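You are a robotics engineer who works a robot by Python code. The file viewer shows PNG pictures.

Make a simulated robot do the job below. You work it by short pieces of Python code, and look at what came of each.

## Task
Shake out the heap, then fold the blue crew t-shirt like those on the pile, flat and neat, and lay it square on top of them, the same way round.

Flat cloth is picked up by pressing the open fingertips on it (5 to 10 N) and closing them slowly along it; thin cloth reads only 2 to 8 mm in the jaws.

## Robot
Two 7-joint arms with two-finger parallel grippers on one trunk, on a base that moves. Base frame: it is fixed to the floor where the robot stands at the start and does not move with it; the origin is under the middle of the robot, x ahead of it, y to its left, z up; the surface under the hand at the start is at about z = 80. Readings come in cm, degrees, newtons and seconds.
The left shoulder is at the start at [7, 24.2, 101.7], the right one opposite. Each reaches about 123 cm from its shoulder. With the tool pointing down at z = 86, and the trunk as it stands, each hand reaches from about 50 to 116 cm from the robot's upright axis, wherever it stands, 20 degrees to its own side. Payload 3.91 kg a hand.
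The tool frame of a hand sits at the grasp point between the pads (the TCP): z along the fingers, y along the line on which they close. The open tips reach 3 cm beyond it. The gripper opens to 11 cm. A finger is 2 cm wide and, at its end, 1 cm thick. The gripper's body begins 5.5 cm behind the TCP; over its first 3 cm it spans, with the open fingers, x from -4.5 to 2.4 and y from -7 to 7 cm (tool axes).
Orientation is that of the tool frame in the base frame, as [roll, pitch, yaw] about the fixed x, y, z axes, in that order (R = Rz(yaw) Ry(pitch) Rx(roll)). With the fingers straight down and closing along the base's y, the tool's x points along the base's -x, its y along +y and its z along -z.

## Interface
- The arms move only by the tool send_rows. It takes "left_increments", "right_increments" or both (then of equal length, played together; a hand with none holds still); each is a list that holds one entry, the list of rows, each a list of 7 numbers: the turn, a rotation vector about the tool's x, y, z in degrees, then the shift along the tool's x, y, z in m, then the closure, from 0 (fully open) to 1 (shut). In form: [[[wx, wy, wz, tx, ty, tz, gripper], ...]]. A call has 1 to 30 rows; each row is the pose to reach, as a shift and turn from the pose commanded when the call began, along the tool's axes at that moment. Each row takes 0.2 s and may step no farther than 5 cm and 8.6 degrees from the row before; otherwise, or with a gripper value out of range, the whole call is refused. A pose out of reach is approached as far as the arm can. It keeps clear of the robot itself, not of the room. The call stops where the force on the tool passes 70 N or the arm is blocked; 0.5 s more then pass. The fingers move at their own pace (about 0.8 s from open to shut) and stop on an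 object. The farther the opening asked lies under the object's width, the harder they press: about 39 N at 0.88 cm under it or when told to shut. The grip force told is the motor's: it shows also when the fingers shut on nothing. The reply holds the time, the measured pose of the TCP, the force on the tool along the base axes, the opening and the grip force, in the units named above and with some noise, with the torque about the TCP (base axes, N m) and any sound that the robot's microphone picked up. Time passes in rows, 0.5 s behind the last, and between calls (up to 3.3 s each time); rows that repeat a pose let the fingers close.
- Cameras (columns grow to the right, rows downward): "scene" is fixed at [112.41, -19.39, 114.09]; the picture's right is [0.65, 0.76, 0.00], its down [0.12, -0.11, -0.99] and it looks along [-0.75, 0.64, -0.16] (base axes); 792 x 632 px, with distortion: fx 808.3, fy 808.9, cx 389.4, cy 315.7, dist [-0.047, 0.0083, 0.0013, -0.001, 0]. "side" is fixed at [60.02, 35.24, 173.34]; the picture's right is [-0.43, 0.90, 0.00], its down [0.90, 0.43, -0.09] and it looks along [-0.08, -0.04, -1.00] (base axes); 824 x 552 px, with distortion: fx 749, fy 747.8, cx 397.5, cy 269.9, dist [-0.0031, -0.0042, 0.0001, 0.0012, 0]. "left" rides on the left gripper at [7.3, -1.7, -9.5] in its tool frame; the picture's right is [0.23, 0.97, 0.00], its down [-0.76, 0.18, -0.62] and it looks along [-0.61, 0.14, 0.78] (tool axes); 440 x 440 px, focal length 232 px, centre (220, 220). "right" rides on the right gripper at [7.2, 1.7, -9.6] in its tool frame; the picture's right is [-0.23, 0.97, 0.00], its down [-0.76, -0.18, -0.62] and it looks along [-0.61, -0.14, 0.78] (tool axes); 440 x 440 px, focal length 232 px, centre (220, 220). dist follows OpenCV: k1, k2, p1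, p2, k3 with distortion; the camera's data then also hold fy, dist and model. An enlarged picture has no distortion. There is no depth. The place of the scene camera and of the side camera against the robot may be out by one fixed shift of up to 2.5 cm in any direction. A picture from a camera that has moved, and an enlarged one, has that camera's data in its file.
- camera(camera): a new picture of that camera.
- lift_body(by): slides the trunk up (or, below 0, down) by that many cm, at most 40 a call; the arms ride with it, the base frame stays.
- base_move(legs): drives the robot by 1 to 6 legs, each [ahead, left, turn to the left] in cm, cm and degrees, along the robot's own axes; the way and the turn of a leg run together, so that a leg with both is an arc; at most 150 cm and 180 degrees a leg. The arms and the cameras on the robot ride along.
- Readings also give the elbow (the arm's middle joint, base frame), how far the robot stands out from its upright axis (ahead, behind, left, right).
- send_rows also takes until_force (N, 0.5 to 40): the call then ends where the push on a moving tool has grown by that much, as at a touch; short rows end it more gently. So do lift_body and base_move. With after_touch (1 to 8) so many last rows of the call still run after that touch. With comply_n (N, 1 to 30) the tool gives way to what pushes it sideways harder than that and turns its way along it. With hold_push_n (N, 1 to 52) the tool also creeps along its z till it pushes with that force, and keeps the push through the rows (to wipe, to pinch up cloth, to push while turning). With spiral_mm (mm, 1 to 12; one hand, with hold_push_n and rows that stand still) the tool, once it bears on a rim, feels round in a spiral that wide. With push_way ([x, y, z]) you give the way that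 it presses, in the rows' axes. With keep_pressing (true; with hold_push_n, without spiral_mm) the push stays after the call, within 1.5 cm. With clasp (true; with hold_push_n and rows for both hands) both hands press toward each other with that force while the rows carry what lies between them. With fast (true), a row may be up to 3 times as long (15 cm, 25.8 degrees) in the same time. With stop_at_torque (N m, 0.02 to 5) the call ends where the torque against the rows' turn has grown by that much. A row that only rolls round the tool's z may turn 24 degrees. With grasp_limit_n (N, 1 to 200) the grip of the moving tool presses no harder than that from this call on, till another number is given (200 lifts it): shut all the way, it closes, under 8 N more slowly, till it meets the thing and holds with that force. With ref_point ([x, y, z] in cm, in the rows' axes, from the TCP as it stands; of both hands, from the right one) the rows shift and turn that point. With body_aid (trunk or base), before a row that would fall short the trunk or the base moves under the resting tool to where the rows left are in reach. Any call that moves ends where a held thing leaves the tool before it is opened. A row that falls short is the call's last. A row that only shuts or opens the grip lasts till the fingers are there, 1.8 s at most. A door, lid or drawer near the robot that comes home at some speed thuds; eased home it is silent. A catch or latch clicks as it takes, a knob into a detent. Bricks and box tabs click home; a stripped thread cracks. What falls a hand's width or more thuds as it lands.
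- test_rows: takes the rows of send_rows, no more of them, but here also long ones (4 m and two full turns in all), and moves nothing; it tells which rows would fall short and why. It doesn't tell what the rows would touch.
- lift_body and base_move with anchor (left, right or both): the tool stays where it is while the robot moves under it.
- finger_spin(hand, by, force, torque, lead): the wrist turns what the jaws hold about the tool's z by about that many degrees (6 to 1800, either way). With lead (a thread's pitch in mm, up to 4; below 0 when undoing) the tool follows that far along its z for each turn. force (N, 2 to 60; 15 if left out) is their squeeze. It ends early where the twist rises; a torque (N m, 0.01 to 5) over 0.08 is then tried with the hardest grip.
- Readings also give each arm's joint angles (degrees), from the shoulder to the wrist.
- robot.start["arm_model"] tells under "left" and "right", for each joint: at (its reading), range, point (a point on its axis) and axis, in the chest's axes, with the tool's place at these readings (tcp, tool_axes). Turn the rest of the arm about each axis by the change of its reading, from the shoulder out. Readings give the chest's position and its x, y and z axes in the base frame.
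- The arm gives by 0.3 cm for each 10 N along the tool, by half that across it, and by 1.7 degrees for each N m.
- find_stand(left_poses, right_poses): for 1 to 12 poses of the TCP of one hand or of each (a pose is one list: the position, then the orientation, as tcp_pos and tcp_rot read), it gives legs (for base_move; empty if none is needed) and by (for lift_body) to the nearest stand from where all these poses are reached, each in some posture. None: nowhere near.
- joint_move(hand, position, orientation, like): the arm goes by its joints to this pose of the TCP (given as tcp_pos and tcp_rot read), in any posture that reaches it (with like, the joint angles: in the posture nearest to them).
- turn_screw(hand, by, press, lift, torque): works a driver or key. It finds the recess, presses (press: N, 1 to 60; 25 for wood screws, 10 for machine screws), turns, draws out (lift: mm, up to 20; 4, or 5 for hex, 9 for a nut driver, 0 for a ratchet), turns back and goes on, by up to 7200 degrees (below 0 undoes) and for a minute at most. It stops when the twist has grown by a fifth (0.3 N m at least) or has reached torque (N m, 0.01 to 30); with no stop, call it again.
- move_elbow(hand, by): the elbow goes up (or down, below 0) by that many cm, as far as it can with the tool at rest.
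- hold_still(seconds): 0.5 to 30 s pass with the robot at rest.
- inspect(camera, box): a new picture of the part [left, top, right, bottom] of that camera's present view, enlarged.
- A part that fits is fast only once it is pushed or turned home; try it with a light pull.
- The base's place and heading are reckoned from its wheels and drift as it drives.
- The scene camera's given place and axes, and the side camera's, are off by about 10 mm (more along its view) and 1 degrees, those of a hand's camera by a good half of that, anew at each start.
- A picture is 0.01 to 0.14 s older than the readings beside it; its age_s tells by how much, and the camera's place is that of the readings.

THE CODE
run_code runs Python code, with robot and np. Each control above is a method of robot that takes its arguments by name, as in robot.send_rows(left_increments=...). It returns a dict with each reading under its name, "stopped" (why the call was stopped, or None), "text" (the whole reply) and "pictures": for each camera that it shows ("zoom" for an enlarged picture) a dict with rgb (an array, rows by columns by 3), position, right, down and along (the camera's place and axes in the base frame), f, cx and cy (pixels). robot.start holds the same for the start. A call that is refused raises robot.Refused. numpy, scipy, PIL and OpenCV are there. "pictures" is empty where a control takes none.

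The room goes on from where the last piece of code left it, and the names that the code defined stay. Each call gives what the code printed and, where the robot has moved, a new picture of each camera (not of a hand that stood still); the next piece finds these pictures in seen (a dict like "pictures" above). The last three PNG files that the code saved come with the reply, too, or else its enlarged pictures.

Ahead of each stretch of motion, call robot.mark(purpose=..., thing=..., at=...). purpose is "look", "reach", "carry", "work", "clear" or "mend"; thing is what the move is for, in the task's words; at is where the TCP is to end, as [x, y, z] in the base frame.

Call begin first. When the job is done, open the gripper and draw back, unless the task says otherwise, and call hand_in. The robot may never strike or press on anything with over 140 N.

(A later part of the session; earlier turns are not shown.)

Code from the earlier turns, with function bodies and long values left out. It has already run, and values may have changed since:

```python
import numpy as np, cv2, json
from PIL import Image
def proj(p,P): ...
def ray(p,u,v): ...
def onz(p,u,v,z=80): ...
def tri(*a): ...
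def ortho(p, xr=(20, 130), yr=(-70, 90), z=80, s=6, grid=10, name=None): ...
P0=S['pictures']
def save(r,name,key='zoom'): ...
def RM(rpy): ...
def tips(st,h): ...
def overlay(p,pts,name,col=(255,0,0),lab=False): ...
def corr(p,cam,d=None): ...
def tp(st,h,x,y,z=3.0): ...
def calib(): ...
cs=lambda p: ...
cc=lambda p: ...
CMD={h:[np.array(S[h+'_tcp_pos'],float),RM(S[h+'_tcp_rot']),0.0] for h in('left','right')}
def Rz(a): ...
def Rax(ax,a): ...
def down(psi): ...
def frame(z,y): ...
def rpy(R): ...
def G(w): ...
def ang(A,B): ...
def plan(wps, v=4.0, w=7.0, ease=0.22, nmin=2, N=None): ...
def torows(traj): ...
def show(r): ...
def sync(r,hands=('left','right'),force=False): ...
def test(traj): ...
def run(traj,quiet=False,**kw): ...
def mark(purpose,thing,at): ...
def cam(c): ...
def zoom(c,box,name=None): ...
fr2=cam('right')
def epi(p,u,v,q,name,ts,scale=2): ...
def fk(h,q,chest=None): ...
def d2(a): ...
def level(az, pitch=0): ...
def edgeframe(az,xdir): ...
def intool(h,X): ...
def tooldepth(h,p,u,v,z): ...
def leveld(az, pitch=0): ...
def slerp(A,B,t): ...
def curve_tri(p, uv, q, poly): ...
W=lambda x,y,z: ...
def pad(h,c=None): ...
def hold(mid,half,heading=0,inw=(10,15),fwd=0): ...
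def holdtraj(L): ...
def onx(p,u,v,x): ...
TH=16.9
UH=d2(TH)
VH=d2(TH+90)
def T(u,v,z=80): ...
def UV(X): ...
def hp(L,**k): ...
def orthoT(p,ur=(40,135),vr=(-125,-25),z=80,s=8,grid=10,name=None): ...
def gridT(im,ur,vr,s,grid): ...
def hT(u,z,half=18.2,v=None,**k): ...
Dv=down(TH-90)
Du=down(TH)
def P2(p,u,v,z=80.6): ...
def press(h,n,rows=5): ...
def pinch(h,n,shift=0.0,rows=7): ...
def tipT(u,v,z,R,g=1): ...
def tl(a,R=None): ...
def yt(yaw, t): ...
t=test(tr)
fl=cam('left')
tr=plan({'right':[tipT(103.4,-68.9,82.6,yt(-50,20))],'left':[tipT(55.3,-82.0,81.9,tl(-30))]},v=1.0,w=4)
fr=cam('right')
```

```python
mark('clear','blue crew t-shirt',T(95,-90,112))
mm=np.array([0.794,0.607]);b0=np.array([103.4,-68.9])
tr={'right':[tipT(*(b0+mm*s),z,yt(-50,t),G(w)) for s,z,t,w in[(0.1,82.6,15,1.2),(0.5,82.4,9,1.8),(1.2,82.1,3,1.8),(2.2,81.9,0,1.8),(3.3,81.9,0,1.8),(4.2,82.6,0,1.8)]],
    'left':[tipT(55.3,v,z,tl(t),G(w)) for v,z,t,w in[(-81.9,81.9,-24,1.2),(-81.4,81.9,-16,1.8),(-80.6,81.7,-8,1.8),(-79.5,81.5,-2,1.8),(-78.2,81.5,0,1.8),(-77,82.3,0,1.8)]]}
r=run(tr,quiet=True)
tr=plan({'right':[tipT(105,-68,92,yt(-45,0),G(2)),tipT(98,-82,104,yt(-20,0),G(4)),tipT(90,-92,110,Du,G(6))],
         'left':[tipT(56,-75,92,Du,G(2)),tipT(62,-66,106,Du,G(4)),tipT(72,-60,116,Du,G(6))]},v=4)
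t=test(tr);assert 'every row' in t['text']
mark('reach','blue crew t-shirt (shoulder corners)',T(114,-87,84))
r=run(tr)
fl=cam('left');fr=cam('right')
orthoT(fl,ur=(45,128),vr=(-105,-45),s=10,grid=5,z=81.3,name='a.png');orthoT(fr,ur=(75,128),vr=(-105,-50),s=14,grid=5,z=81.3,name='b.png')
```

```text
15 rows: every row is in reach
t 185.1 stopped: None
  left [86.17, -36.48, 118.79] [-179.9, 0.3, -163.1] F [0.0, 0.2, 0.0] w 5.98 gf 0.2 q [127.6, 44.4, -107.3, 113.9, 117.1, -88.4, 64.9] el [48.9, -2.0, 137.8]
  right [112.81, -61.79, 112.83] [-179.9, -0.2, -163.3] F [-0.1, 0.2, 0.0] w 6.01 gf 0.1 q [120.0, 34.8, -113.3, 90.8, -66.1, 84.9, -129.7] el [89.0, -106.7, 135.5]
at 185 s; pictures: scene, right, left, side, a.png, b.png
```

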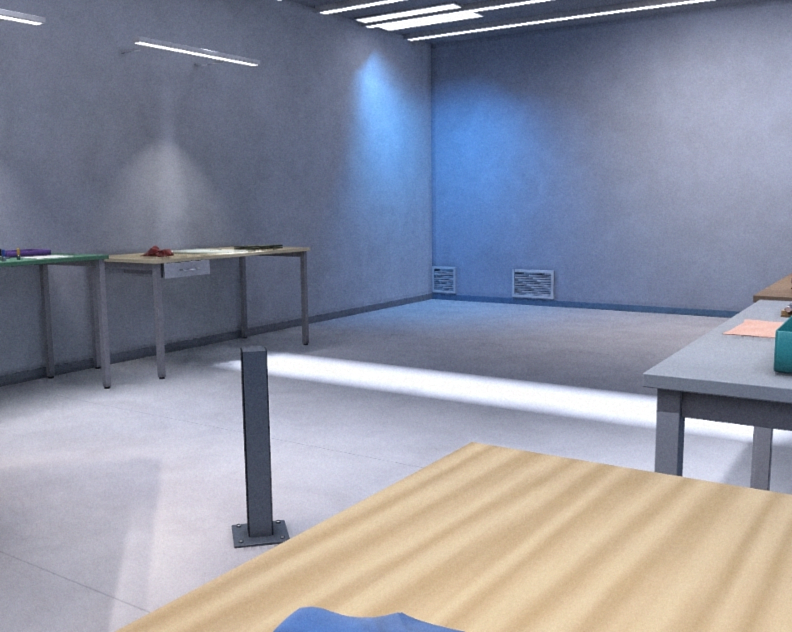

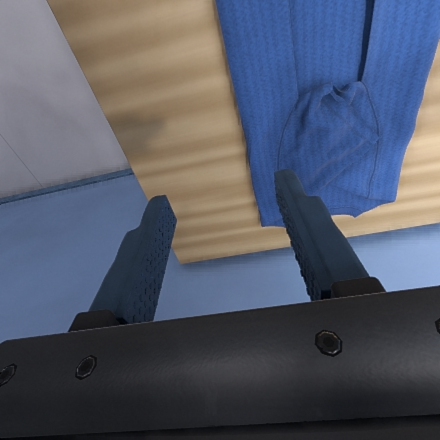

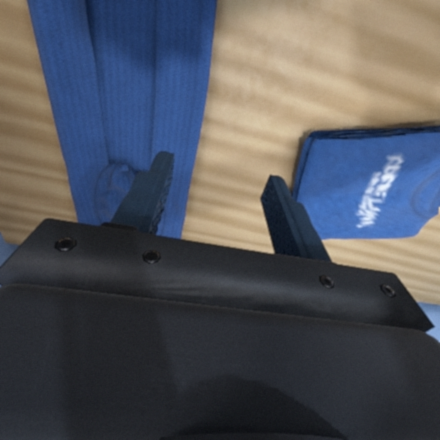

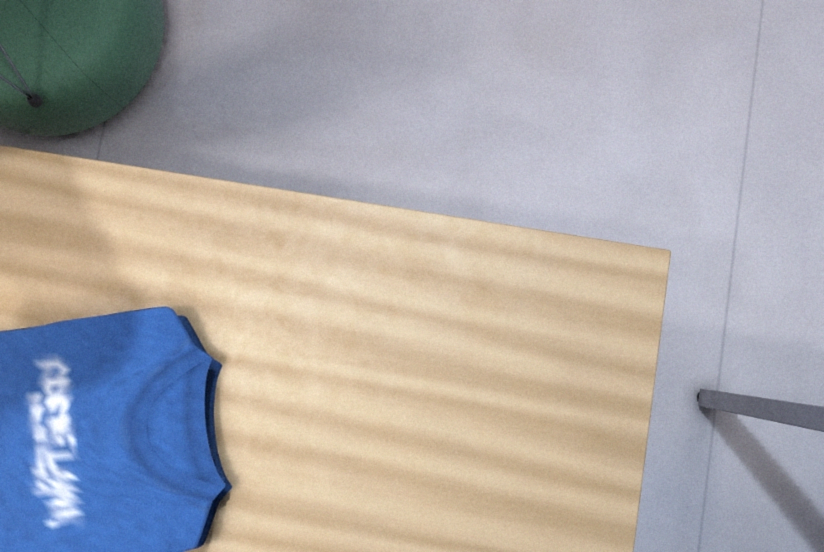

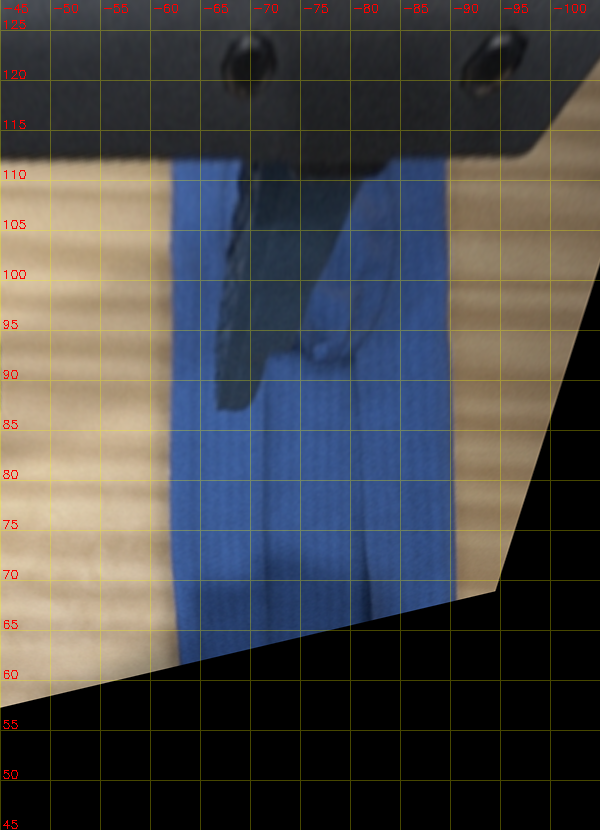

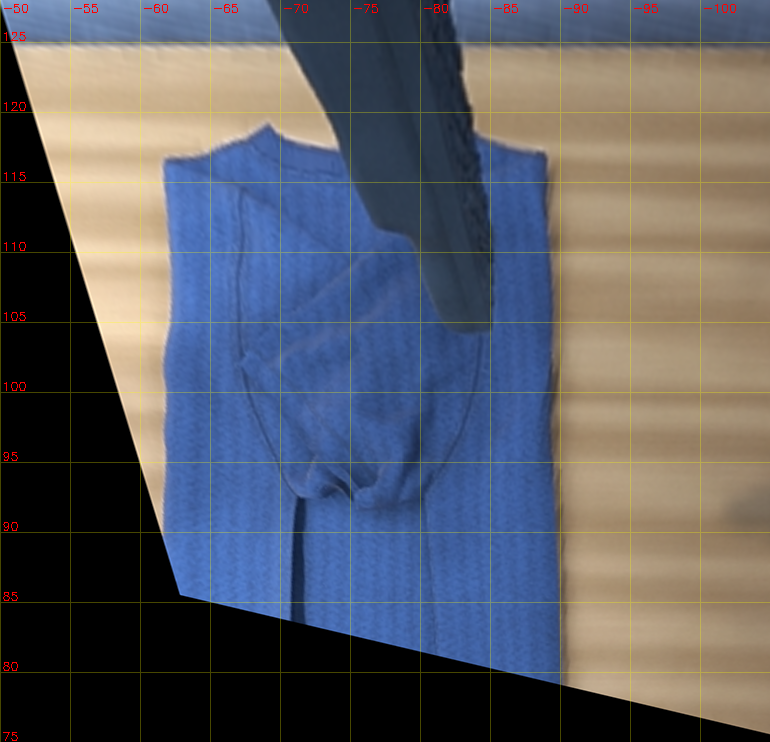

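```python
za=zoom('right',[290,60,400,170],'a.png')
zb=zoom('left',[70,130,170,230],'b.png')
zp=zoom('left',[280,105,440,265],'c.png')
```

```text
at 185 s; pictures: a.png, b.png, c.png
```

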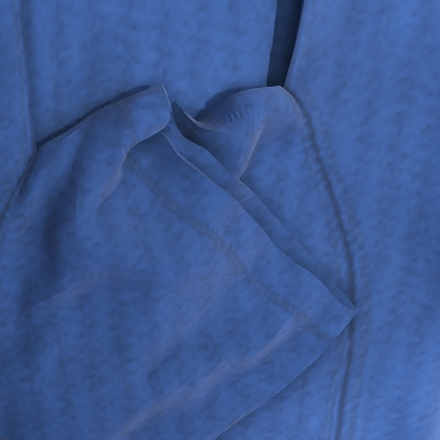

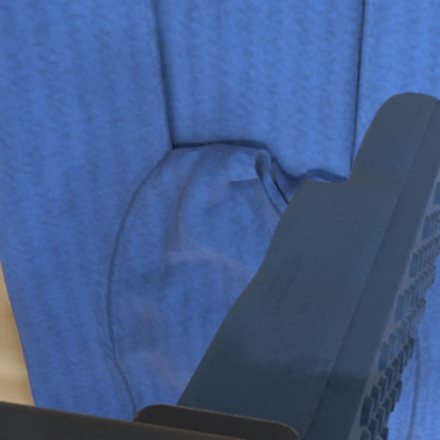

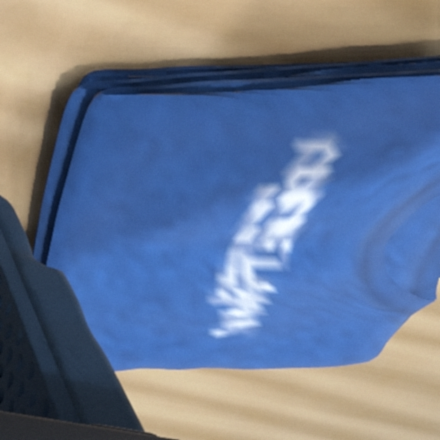

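```python
mark('work','slide the folded strip to the table edge',T(53.5,-76.5,83.5))
tr=plan({'left':[tipT(60,-65.5,94,Du,1),tipT(58.5,-66.3,81.6,Du,1)],'right':[tipT(63,-88,94,Du,1),tipT(58.5,-86.7,81.6,Du,1)]},v=4)
t=test(tr);assert 'every row' in t['text']
r=run(tr)
fl=cam('left');fr=cam('right')
orthoT(fl,ur=(44,74),vr=(-96,-56),s=20,grid=2,z=80.6,name='a.png');orthoT(fr,ur=(44,74),vr=(-96,-56),s=20,grid=2,z=80.6,name='b.png')
```

```text
15 rows: every row is in reach
t 189.1 stopped: None
  left [75.17, -46.45, 84.35] [179.9, 0.2, -163.1] F [-0.1, -0.4, -0.1] w 0.0 gf 29.5 q [107.3, 37.4, -122.3, 133.8, 84.4, -65.3, 93.7] el [60.1, -3.8, 125.2]
  right [81.15, -65.88, 84.46] [-180.0, 0.1, -163.1] F [-0.1, 0.1, 0.0] w 0.0 gf 29.2 q [110.0, 38.3, -125.3, 134.4, -95.0, 63.2, -87.4] el [91.4, -109.3, 126.8]
at 189 s; pictures: scene, right, left, side, a.png, b.png
```

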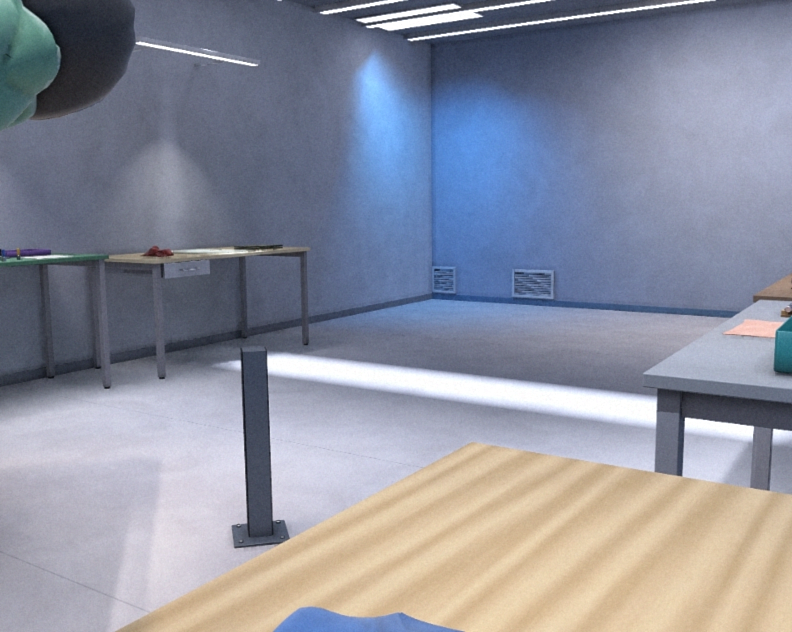

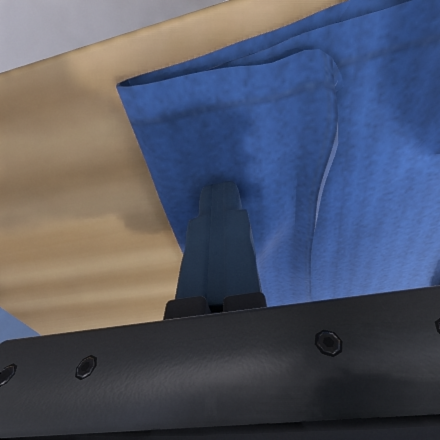

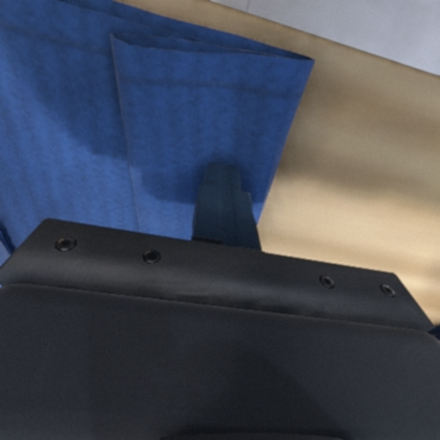

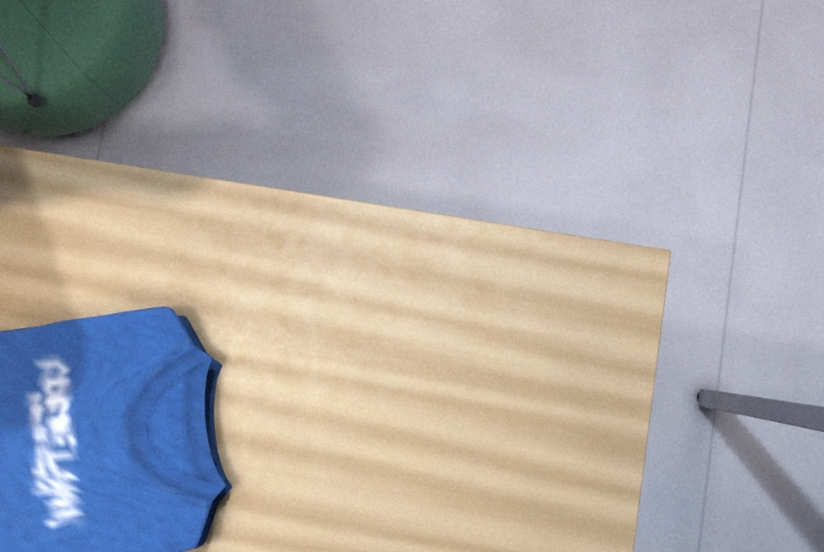

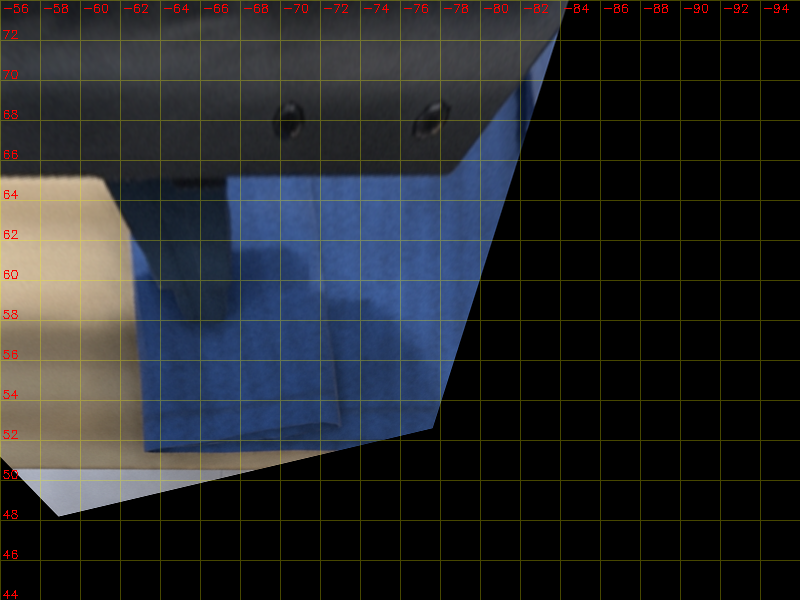

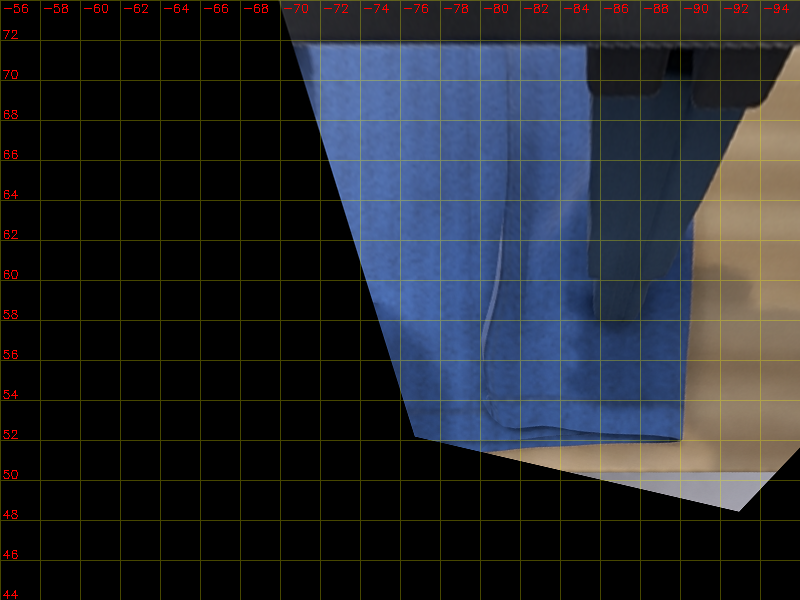

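```python
def slide(d,n,still,steps):
    tr={h:[(CMD[h][0],CMD[h][1],1)]*still+[(CMD[h][0]+d[h]*k/steps,CMD[h][1],1) for k in range(1,steps+1)] for h in d}
    r=robot.send_rows(**torows(tr),hold_push_n=n);sync(r,hands=tuple(d),force=True);show(r);return r
r=slide({'left':-2.0*UH,'right':-2.2*UH},4,7,4)
fl=cam('left');fr=cam('right')
orthoT(fl,ur=(44,74),vr=(-96,-56),s=20,grid=2,z=80.4,name='a.png');orthoT(fr,ur=(44,74),vr=(-96,-56),s=20,grid=2,z=80.4,name='b.png')
```

```text
t 191.7 stopped: None
  left [73.31, -47.07, 83.48] [179.9, 0.3, -163.1] F [0.9, 0.2, 3.8] w 0.0 gf 29.9 q [106.2, 37.3, -122.6, 135.8, 81.9, -65.3, 96.6] el [60.4, -3.8, 124.4]
  right [79.06, -66.49, 83.48] [-179.9, 0.2, -163.1] F [1.4, 0.6, 3.1] w 0.0 gf 29.0 q [108.8, 38.2, -125.7, 136.6, -97.9, 63.3, -84.1] el [91.7, -109.1, 125.9]
at 192 s; pictures: scene, right, left, side, a.png, b.png
```

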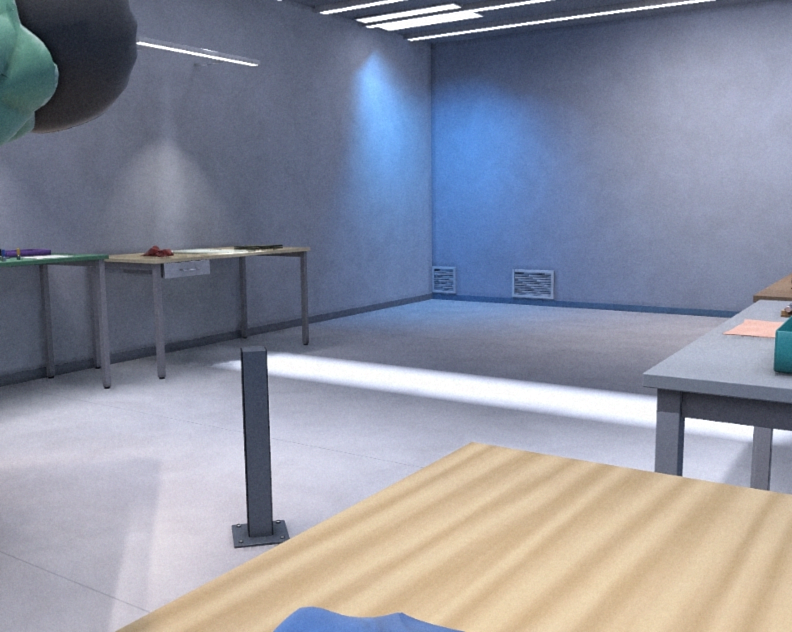

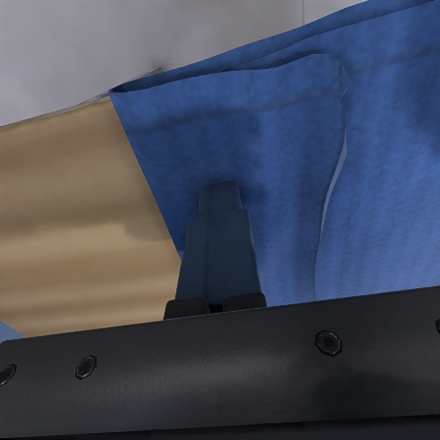

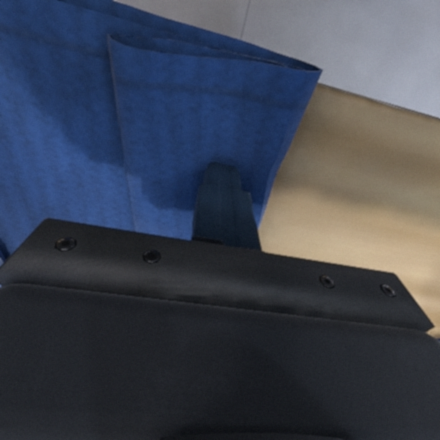

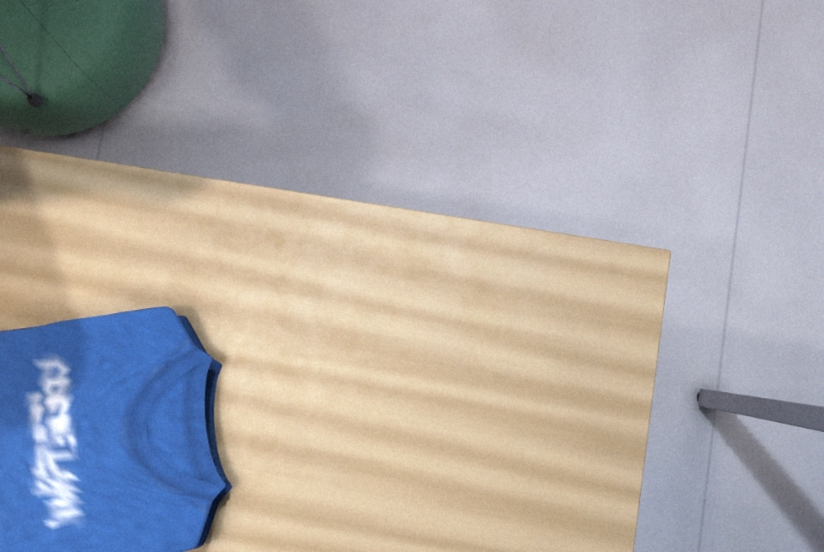

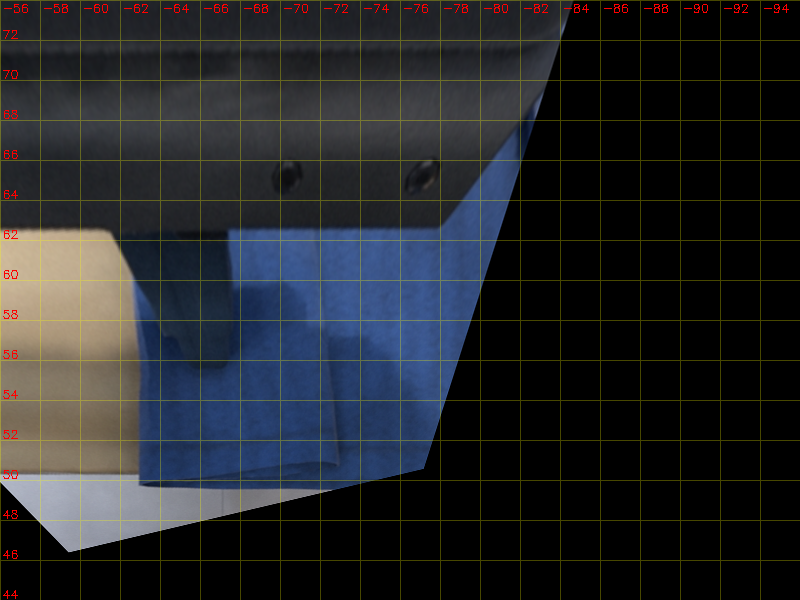

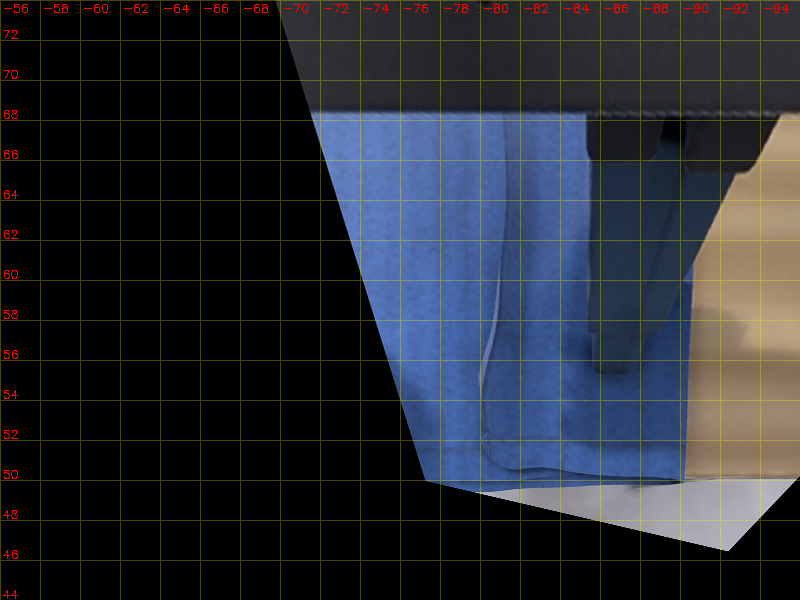

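```python
r=slide({'left':-3.4*UH,'right':-3.5*UH},3.5,1,5)
hl=cam('left');hr=cam('right')
orthoT(hl,ur=(42,62),vr=(-96,-56),s=20,grid=2,z=80.2,name='a.png')
mark('reach','blue crew t-shirt (shoulder corners)',T(110.5,-75.5,84))
tr=plan({'left':[tipT(54,-66,86,Du,1),tipT(78,-63,98,down(TH-45),G(3.6)),tipT(108,-64,89,Dv,G(3.6))],
         'right':[tipT(54,-87,86,Du,1),tipT(78,-89,98,down(TH-45),G(3.6)),tipT(108,-87,89,Dv,G(3.6))]},v=4)
t=test(tr);assert 'every row' in t['text']
r=run(tr)
fl=cam('left');fr=cam('right')
orthoT(fl,ur=(95,122),vr=(-85,-52),s=22,grid=2,z=81,name='b.png');orthoT(fr,ur=(95,122),vr=(-105,-72),s=22,grid=2,z=81,name='c.png')
```

```text
t 193.4 stopped: None
  left [70.05, -48.0, 83.47] [179.9, 0.3, -163.2] F [1.4, 0.1, 3.7] w 0.0 gf 29.8 q [105.6, 37.4, -122.5, 139.6, 79.7, -66.1, 100.8] el [60.4, -3.7, 123.9]
  right [75.8, -67.55, 83.49] [-180.0, 0.3, -163.1] F [0.9, 1.1, 2.6] w 0.0 gf 29.2 q [108.2, 38.4, -125.6, 140.4, -100.4, 64.1, -79.7] el [91.7, -109.2, 125.5]
22 rows: every row is in reach
t 198.7 stopped: None
  left [121.93, -29.73, 91.7] [-179.8, 0.1, 107.0] F [0.2, -0.3, 0.1] w 3.7 gf 0.0 q [96.8, 19.3, -106.7, 58.5, 102.9, -80.8, -52.7] el [72.9, -16.4, 118.9]
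  right [128.57, -51.83, 91.57] [-179.6, -0.1, 107.2] F [-0.2, 0.2, 0.0] w 3.7 gf 0.1 q [102.8, 16.7, -120.4, 58.6, -64.9, 74.3, -54.9] el [94.9, -88.6, 123.6]
at 199 s; pictures: scene, right, left, side, a.png, b.png, c.png
```

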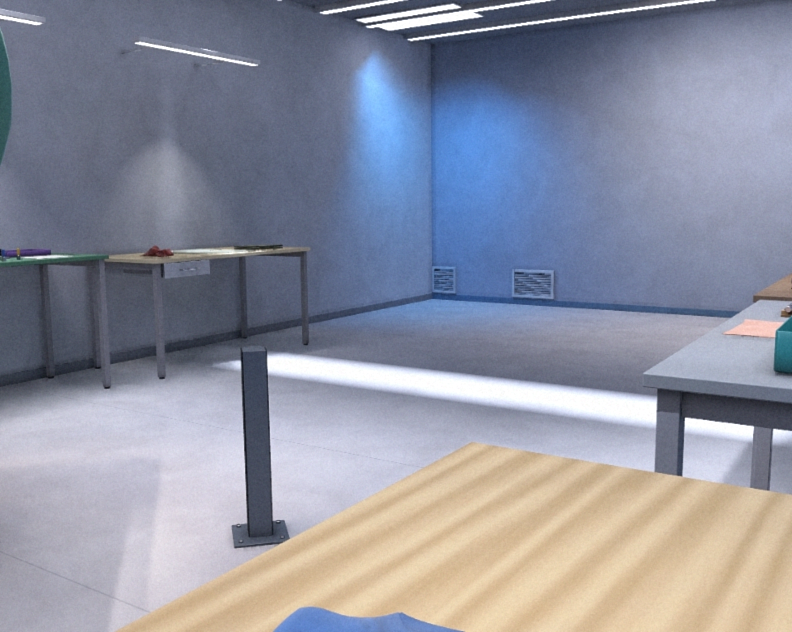

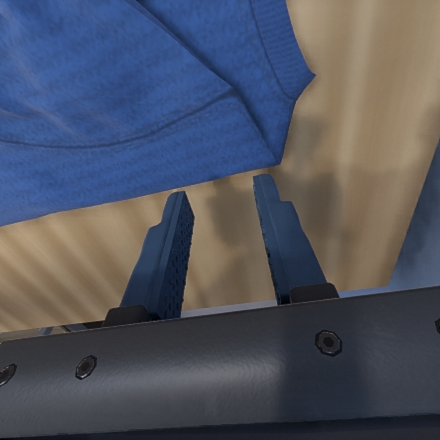

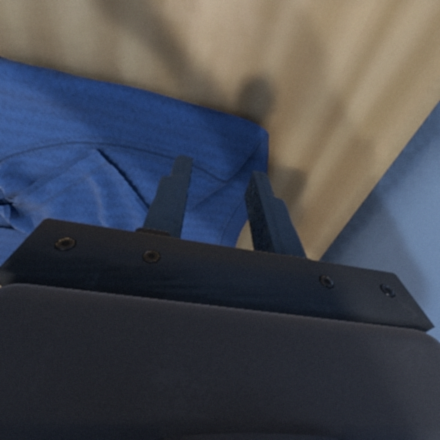

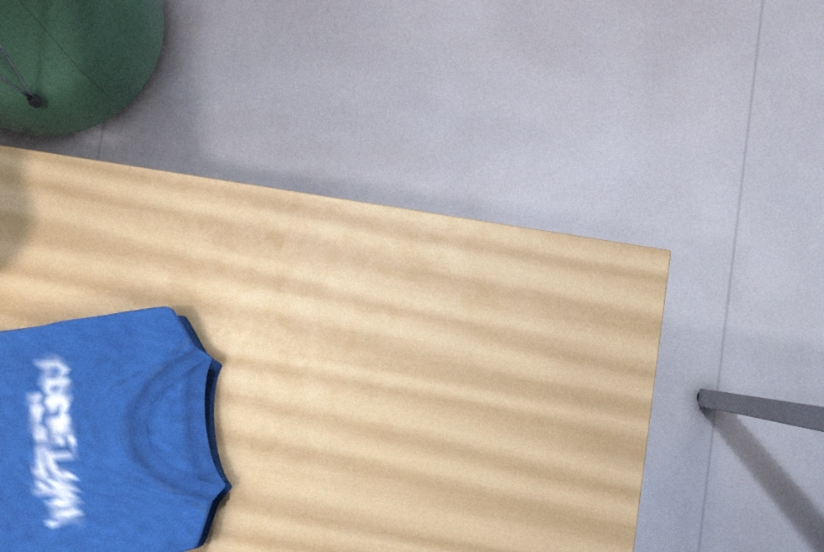

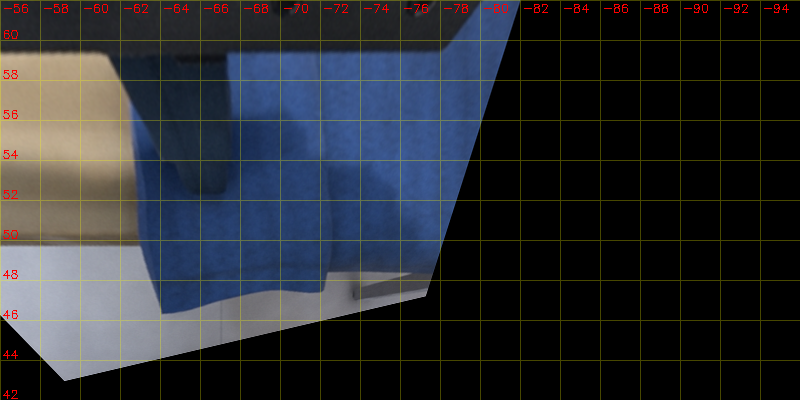

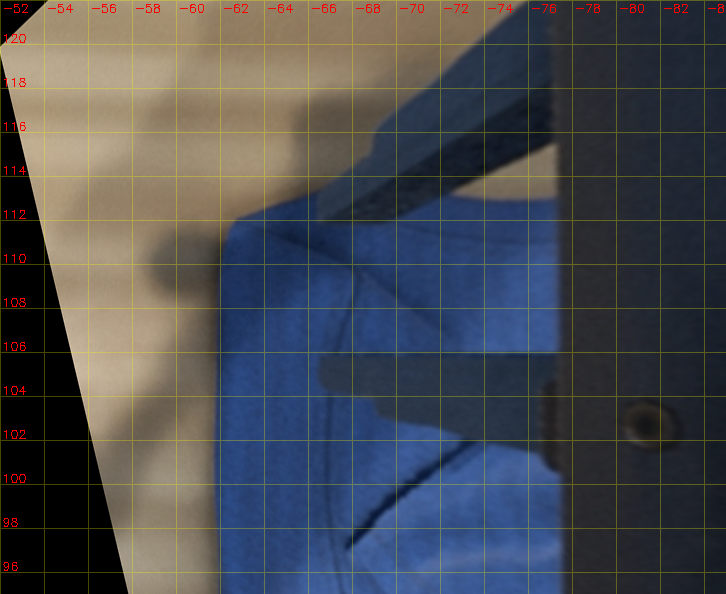

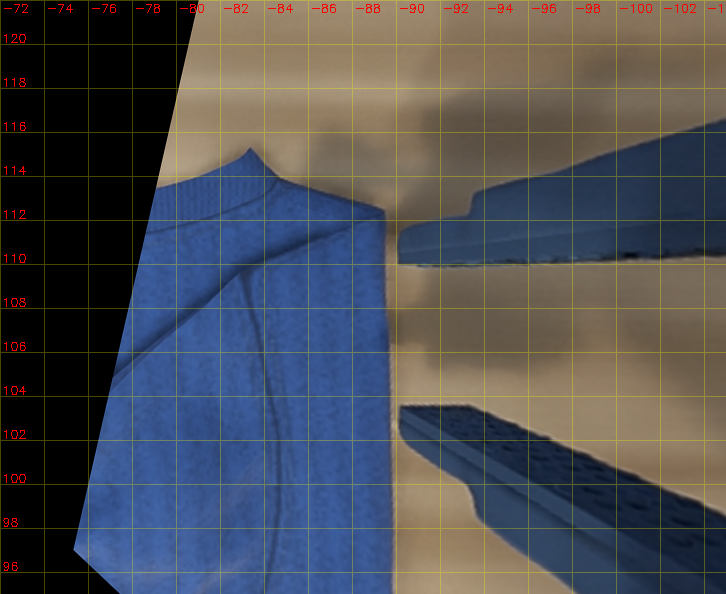

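```python
p0=corr(P0['right'],'right')
def big(p,box,s=5):
    x0,y0,x1,y1=box;q=dict(p);q['rgb']=cv2.resize(np.ascontiguousarray(p['rgb'][y0:y1,x0:x1]),None,fx=s,fy=s,interpolation=cv2.INTER_CUBIC)
    q['f']=p['f']*s;q['cx']=(p['cx']-x0)*s;q['cy']=(p['cy']-y0)*s
    if 'fy' in q:q['fy']=p['fy']*s
    return q
ims=[]
for z in(84.5,85.5):
    A=ortho(p0,xr=(62,112),yr=(-20,30),z=z,s=9,grid=0);B=ortho(fr2,xr=(62,112),yr=(-20,30),z=z,s=9,grid=0);Cc=ortho(cam('side'),xr=(62,112),yr=(-20,30),z=z,s=9,grid=0)
    f=lambda I:np.clip((I[...,2].astype(float)-I[...,0]+30)*2.2,0,255)
    ims.append(np.dstack([f(A),f(B),f(Cc)]).astype(np.uint8))
Image.fromarray(np.hstack(ims)).save('a.png')
zs=zoom('side',[0,290,250,552],'b.png')
zc=zoom('scene',[240,560,500,632],'c.png')
```

```text
at 199 s; pictures: a.png, b.png, c.png
```

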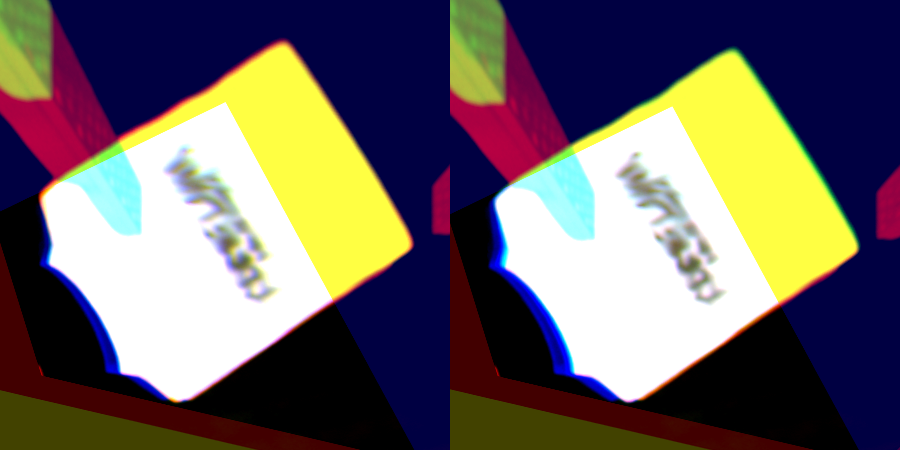

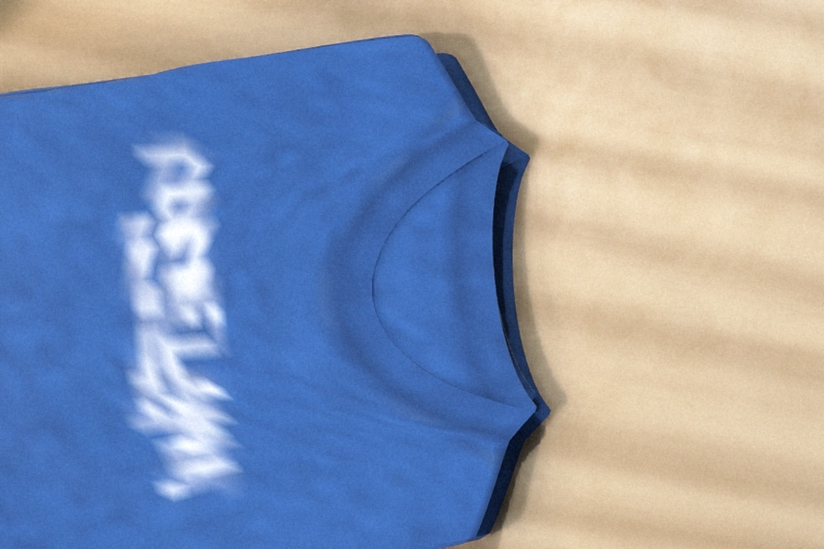

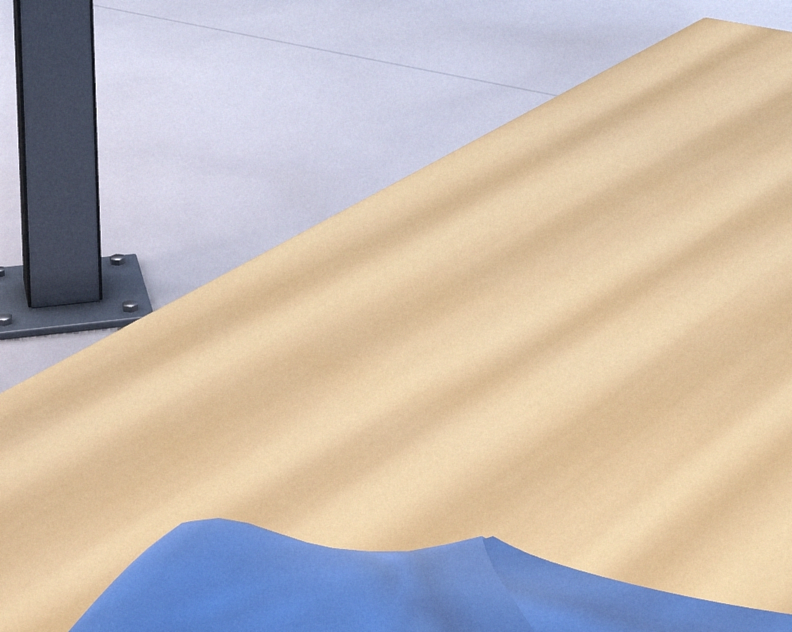

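```python
Rp=Rax(VH,5)@Dv
tr=plan({'left':[tipT(111.2,-64.5,85,Rp,G(3.7)),tipT(111.6,-64.5,81.5,Rp,G(3.7))],'right':[tipT(111.4,-87.4,85,Rp,G(3.7)),tipT(111.8,-87.4,81.5,Rp,G(3.7))]},v=2.4)
t=test(tr);assert 'every row' in t['text']
r=run(tr)
tr={h:[tuple(CMD[h])]*8 for h in('left','right')}
r=robot.send_rows(**torows(tr),hold_push_n=6);sync(r,force=True);show(r)
a=zoom('left',[140,100,300,260],'a.png');b=zoom('right',[140,100,300,260],'b.png')
```

```text
5 rows: every row is in reach
t 200.1 stopped: None
  left [125.76, -29.15, 84.17] [-174.9, 0.4, 107.1] F [0.3, 0.1, 0.1] w 3.7 gf 0.1 q [90.3, 11.0, -106.5, 40.1, 105.2, -83.4, -62.4] el [76.9, -23.2, 112.7]
  right [132.6, -50.99, 84.05] [-174.5, -0.1, 106.6] F [0.0, 0.3, -0.2] w 3.7 gf 0.0 q [93.9, 9.4, -119.0, 39.3, -62.8, 79.8, -64.4] el [94.9, -81.5, 115.4]
t 201.8 stopped: None
  left [125.65, -29.17, 83.33] [-174.8, 0.1, 107.0] F [0.3, 1.8, 6.8] w 3.7 gf 0.1 q [89.5, 10.6, -106.3, 39.1, 104.7, -83.3, -62.9] el [77.1, -23.6, 112.0]
  right [132.53, -51.06, 83.3] [-174.6, -0.1, 106.6] F [-0.9, -0.5, 7.6] w 3.7 gf 0.1 q [93.2, 9.2, -119.0, 38.7, -63.0, 79.5, -64.7] el [94.9, -81.3, 114.7]
at 202 s; pictures: scene, right, left, side, a.png, b.png
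```

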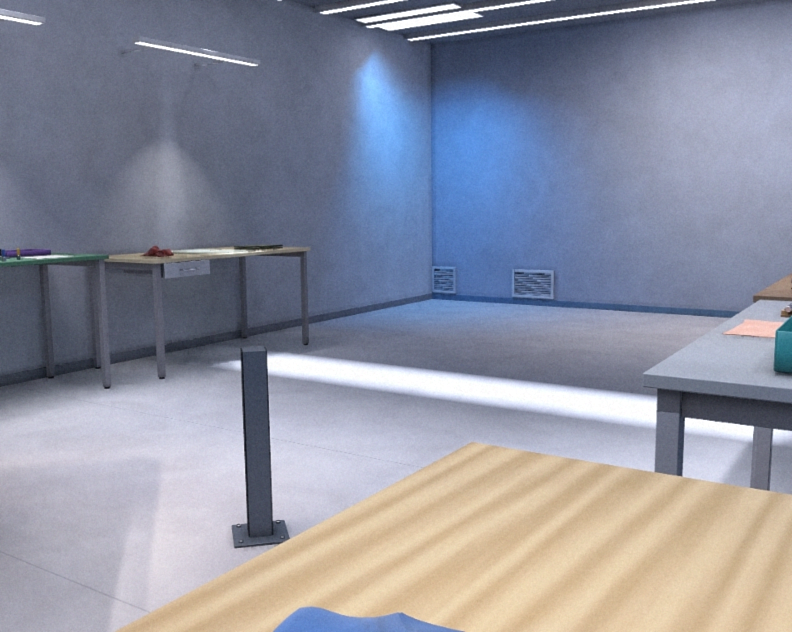

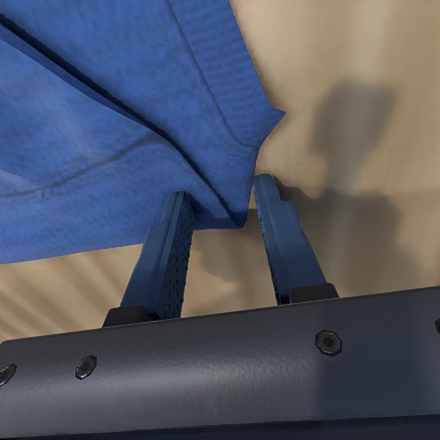

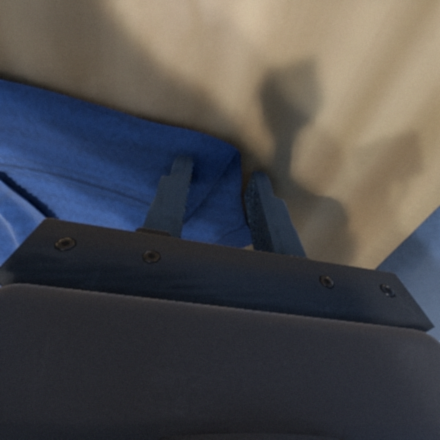

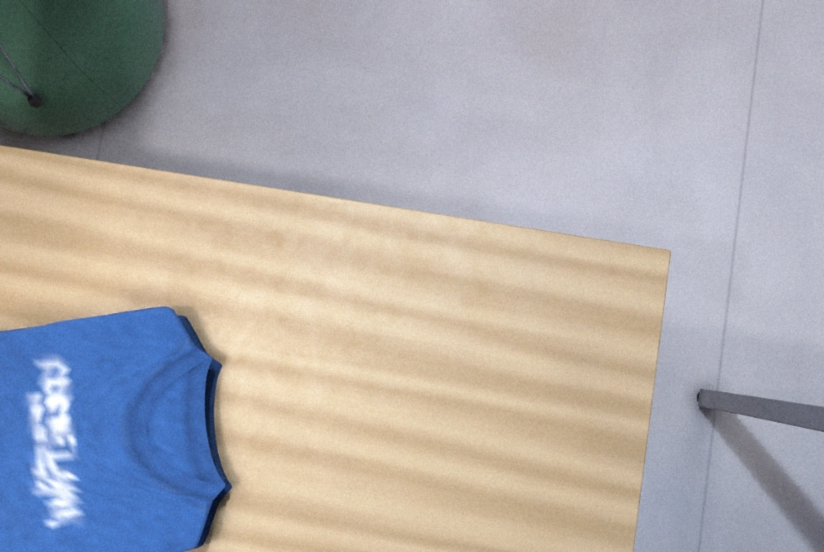

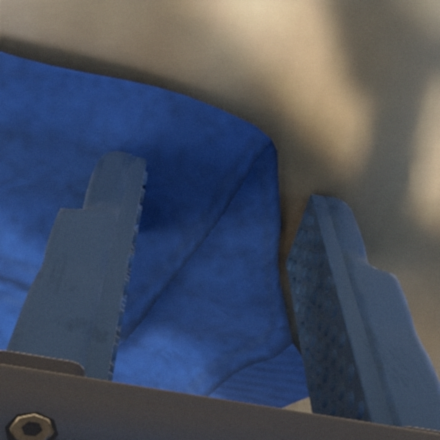

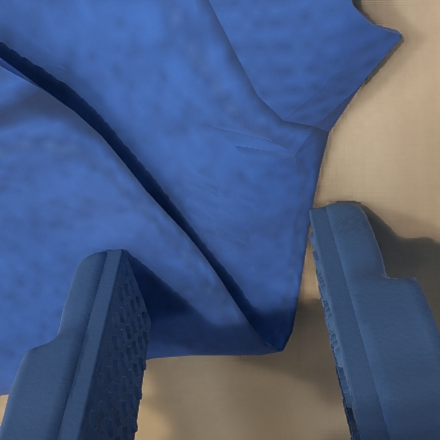

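```python
def pinch2(n,shift,rows=7):
    tr={}
    for h in('left','right'):
        p,R,g=CMD[h];y=R[:,1].copy();y[2]=0
        L=[(p+y*shift*k/rows,R,g+(1-g)*k/rows) for k in range(1,rows+1)];tr[h]=L+[L[-1]]*2
    r=robot.send_rows(**torows(tr),hold_push_n=n)
    for h in tr:CMD[h][2]=1.0
    sync(r,force=True);show(r);return r
r=pinch2(6,-1.4)
a=zoom('left',[140,100,300,260],'a.png');b=zoom('right',[140,100,300,260],'b.png')
def tipUV(h): return UV(CMD[h][0]+3*CMD[h][1][:,2])
print(tipUV('left'),tipUV('right'))
```

```text
t 203.9 stopped: None
  left [124.37, -29.55, 83.44] [-174.6, 0.2, 106.8] F [1.6, -0.5, 6.1] w 0.6 gf 6.7 q [90.1, 12.9, -106.0, 44.3, 104.1, -82.9, -60.4] el [76.2, -21.6, 112.6]
  right [131.24, -51.41, 83.4] [-174.7, 0.0, 106.7] F [1.3, 0.6, 4.8] w 0.59 gf 4.1 q [94.5, 11.3, -119.2, 44.1, -63.6, 78.2, -62.0] el [95.2, -83.3, 115.91]
[110.13 -64.44  80.45] [110.35 -87.34  80.41]
at 204 s; pictures: scene, right, left, side, a.png, b.png
```

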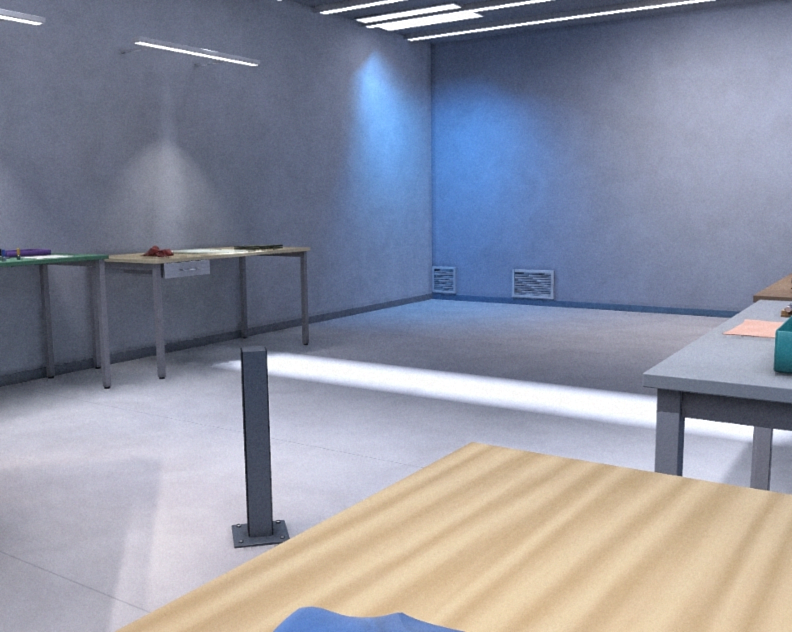

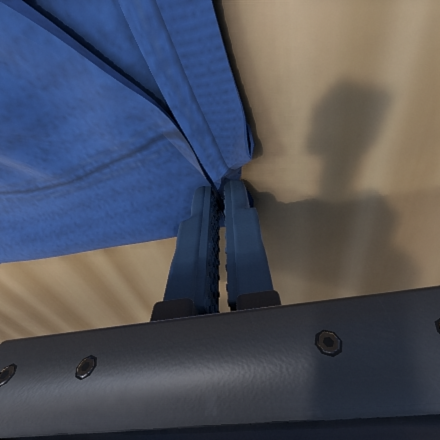

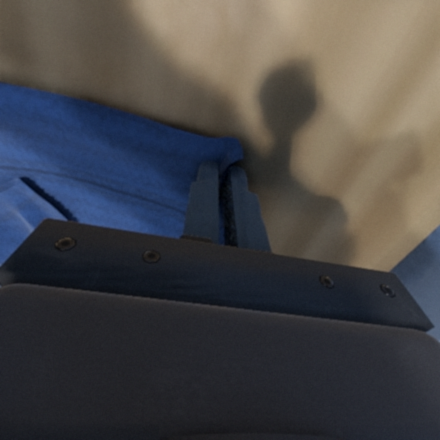

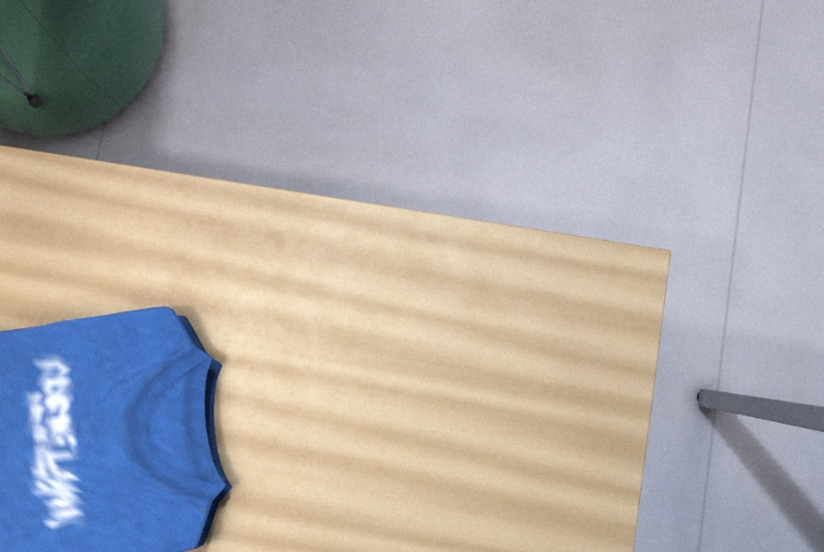

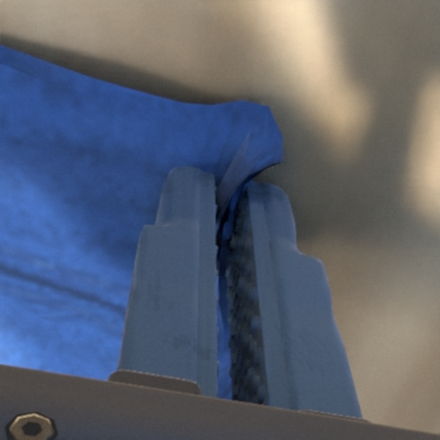

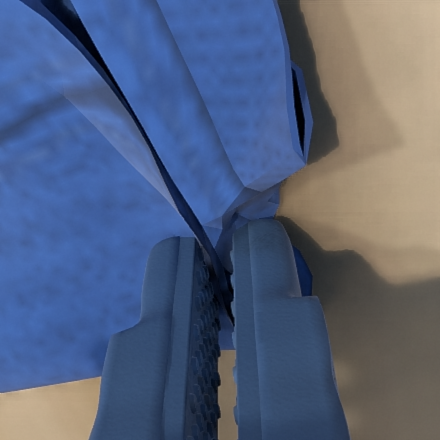

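```python
def Fw(f): return Rax(VH,-f)@Dv
def two(L,vl=-64.5,vr=-87.4,dz=0,du=0):
    # L: (u,z,fwd,g,dv)
    return {'left':[tipT(u+du,vl+dv,z+dz,Fw(f),g) for u,z,f,g,dv in L],'right':[tipT(u+du+0.1,vr+dv,z+dz,Fw(f),g) for u,z,f,g,dv in L]}
A=[(100,87,5,1,0)]
Bq=[(80,105,25,1,-0.3),(62,99,45,1,-0.6),(52,88,58,1,-0.7),(49,82.5,62,1,-0.7),(45,78,62,1,-0.7)]
for dz,du in[(-16,0),(-22,0),(0,20),(0,15),(-8,15)]:
    a=two(A);b=two(Bq,dz=dz,du=du);print(dz,du)
    test(plan({h:a[h]+b[h] for h in a},v=4))
```

```text
-16 0
27 rows: left hand would fall short: row 17, 18, 19, 20, 21, 22, 23, 24, 25, 26, 27 (row 17: joint 4 at its end (1 is at the shoulder); short by 1.3 cm and 1.0 degrees; another posture of the arm reaches the last pose; with body_aid the robot looks for a place from which the rows are in reach)
right hand would fall short: row 17, 18, 19, 20, 21, 22, 23, 24, 25, 26, 27 (row 17: joint 4 at its end (1 is at the shoulder); short by 2.4 cm and 2.0 degrees; another posture of the arm reaches the last pose; with body_aid the robot looks for a place from which the rows are in reach)
-22 0
27 rows: right hand would fall short: row 18, 19, 20, 21, 22, 23, 24, 25, 26, 27 (row 18: joint 3, 4, 5 at its end (1 is at the shoulder); short by 1.1 cm and 1.0 degrees; another posture of the arm reaches the last pose; with body_aid the robot looks for a place from which the rows are in reach)
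0 20
26 rows: right hand would fall short: row 22, 23, 24, 25, 26 (row 22: joint 3, 5 at its end (1 is at the shoulder); short by 3.2 cm and 2.0 degrees; another posture of the arm reaches the last pose; with body_aid the robot looks for a place from which the rows are in reach)
0 15
26 rows: right hand would fall short: row 21, 22, 23, 24, 25, 26 (row 21: joint 4, 5 at its end (1 is at the shoulder); short by 1.9 cm and 1.0 degrees; the last pose is in reach with the trunk moved by 5.0 cm; with body_aid the robot looks for a place from which the rows are in reach)
-8 15
24 rows: right hand would fall short: row 18, 19, 20, 21, 22, 23, 24 (row 18: joint 3, 5 at its end (1 is at the shoulder); short by 1.1 cm and 1.0 degrees; another posture of the arm reaches the last pose; with body_aid the robot looks for a place from which the rows are in reach)
at 204 s; pictures: scene, side
```

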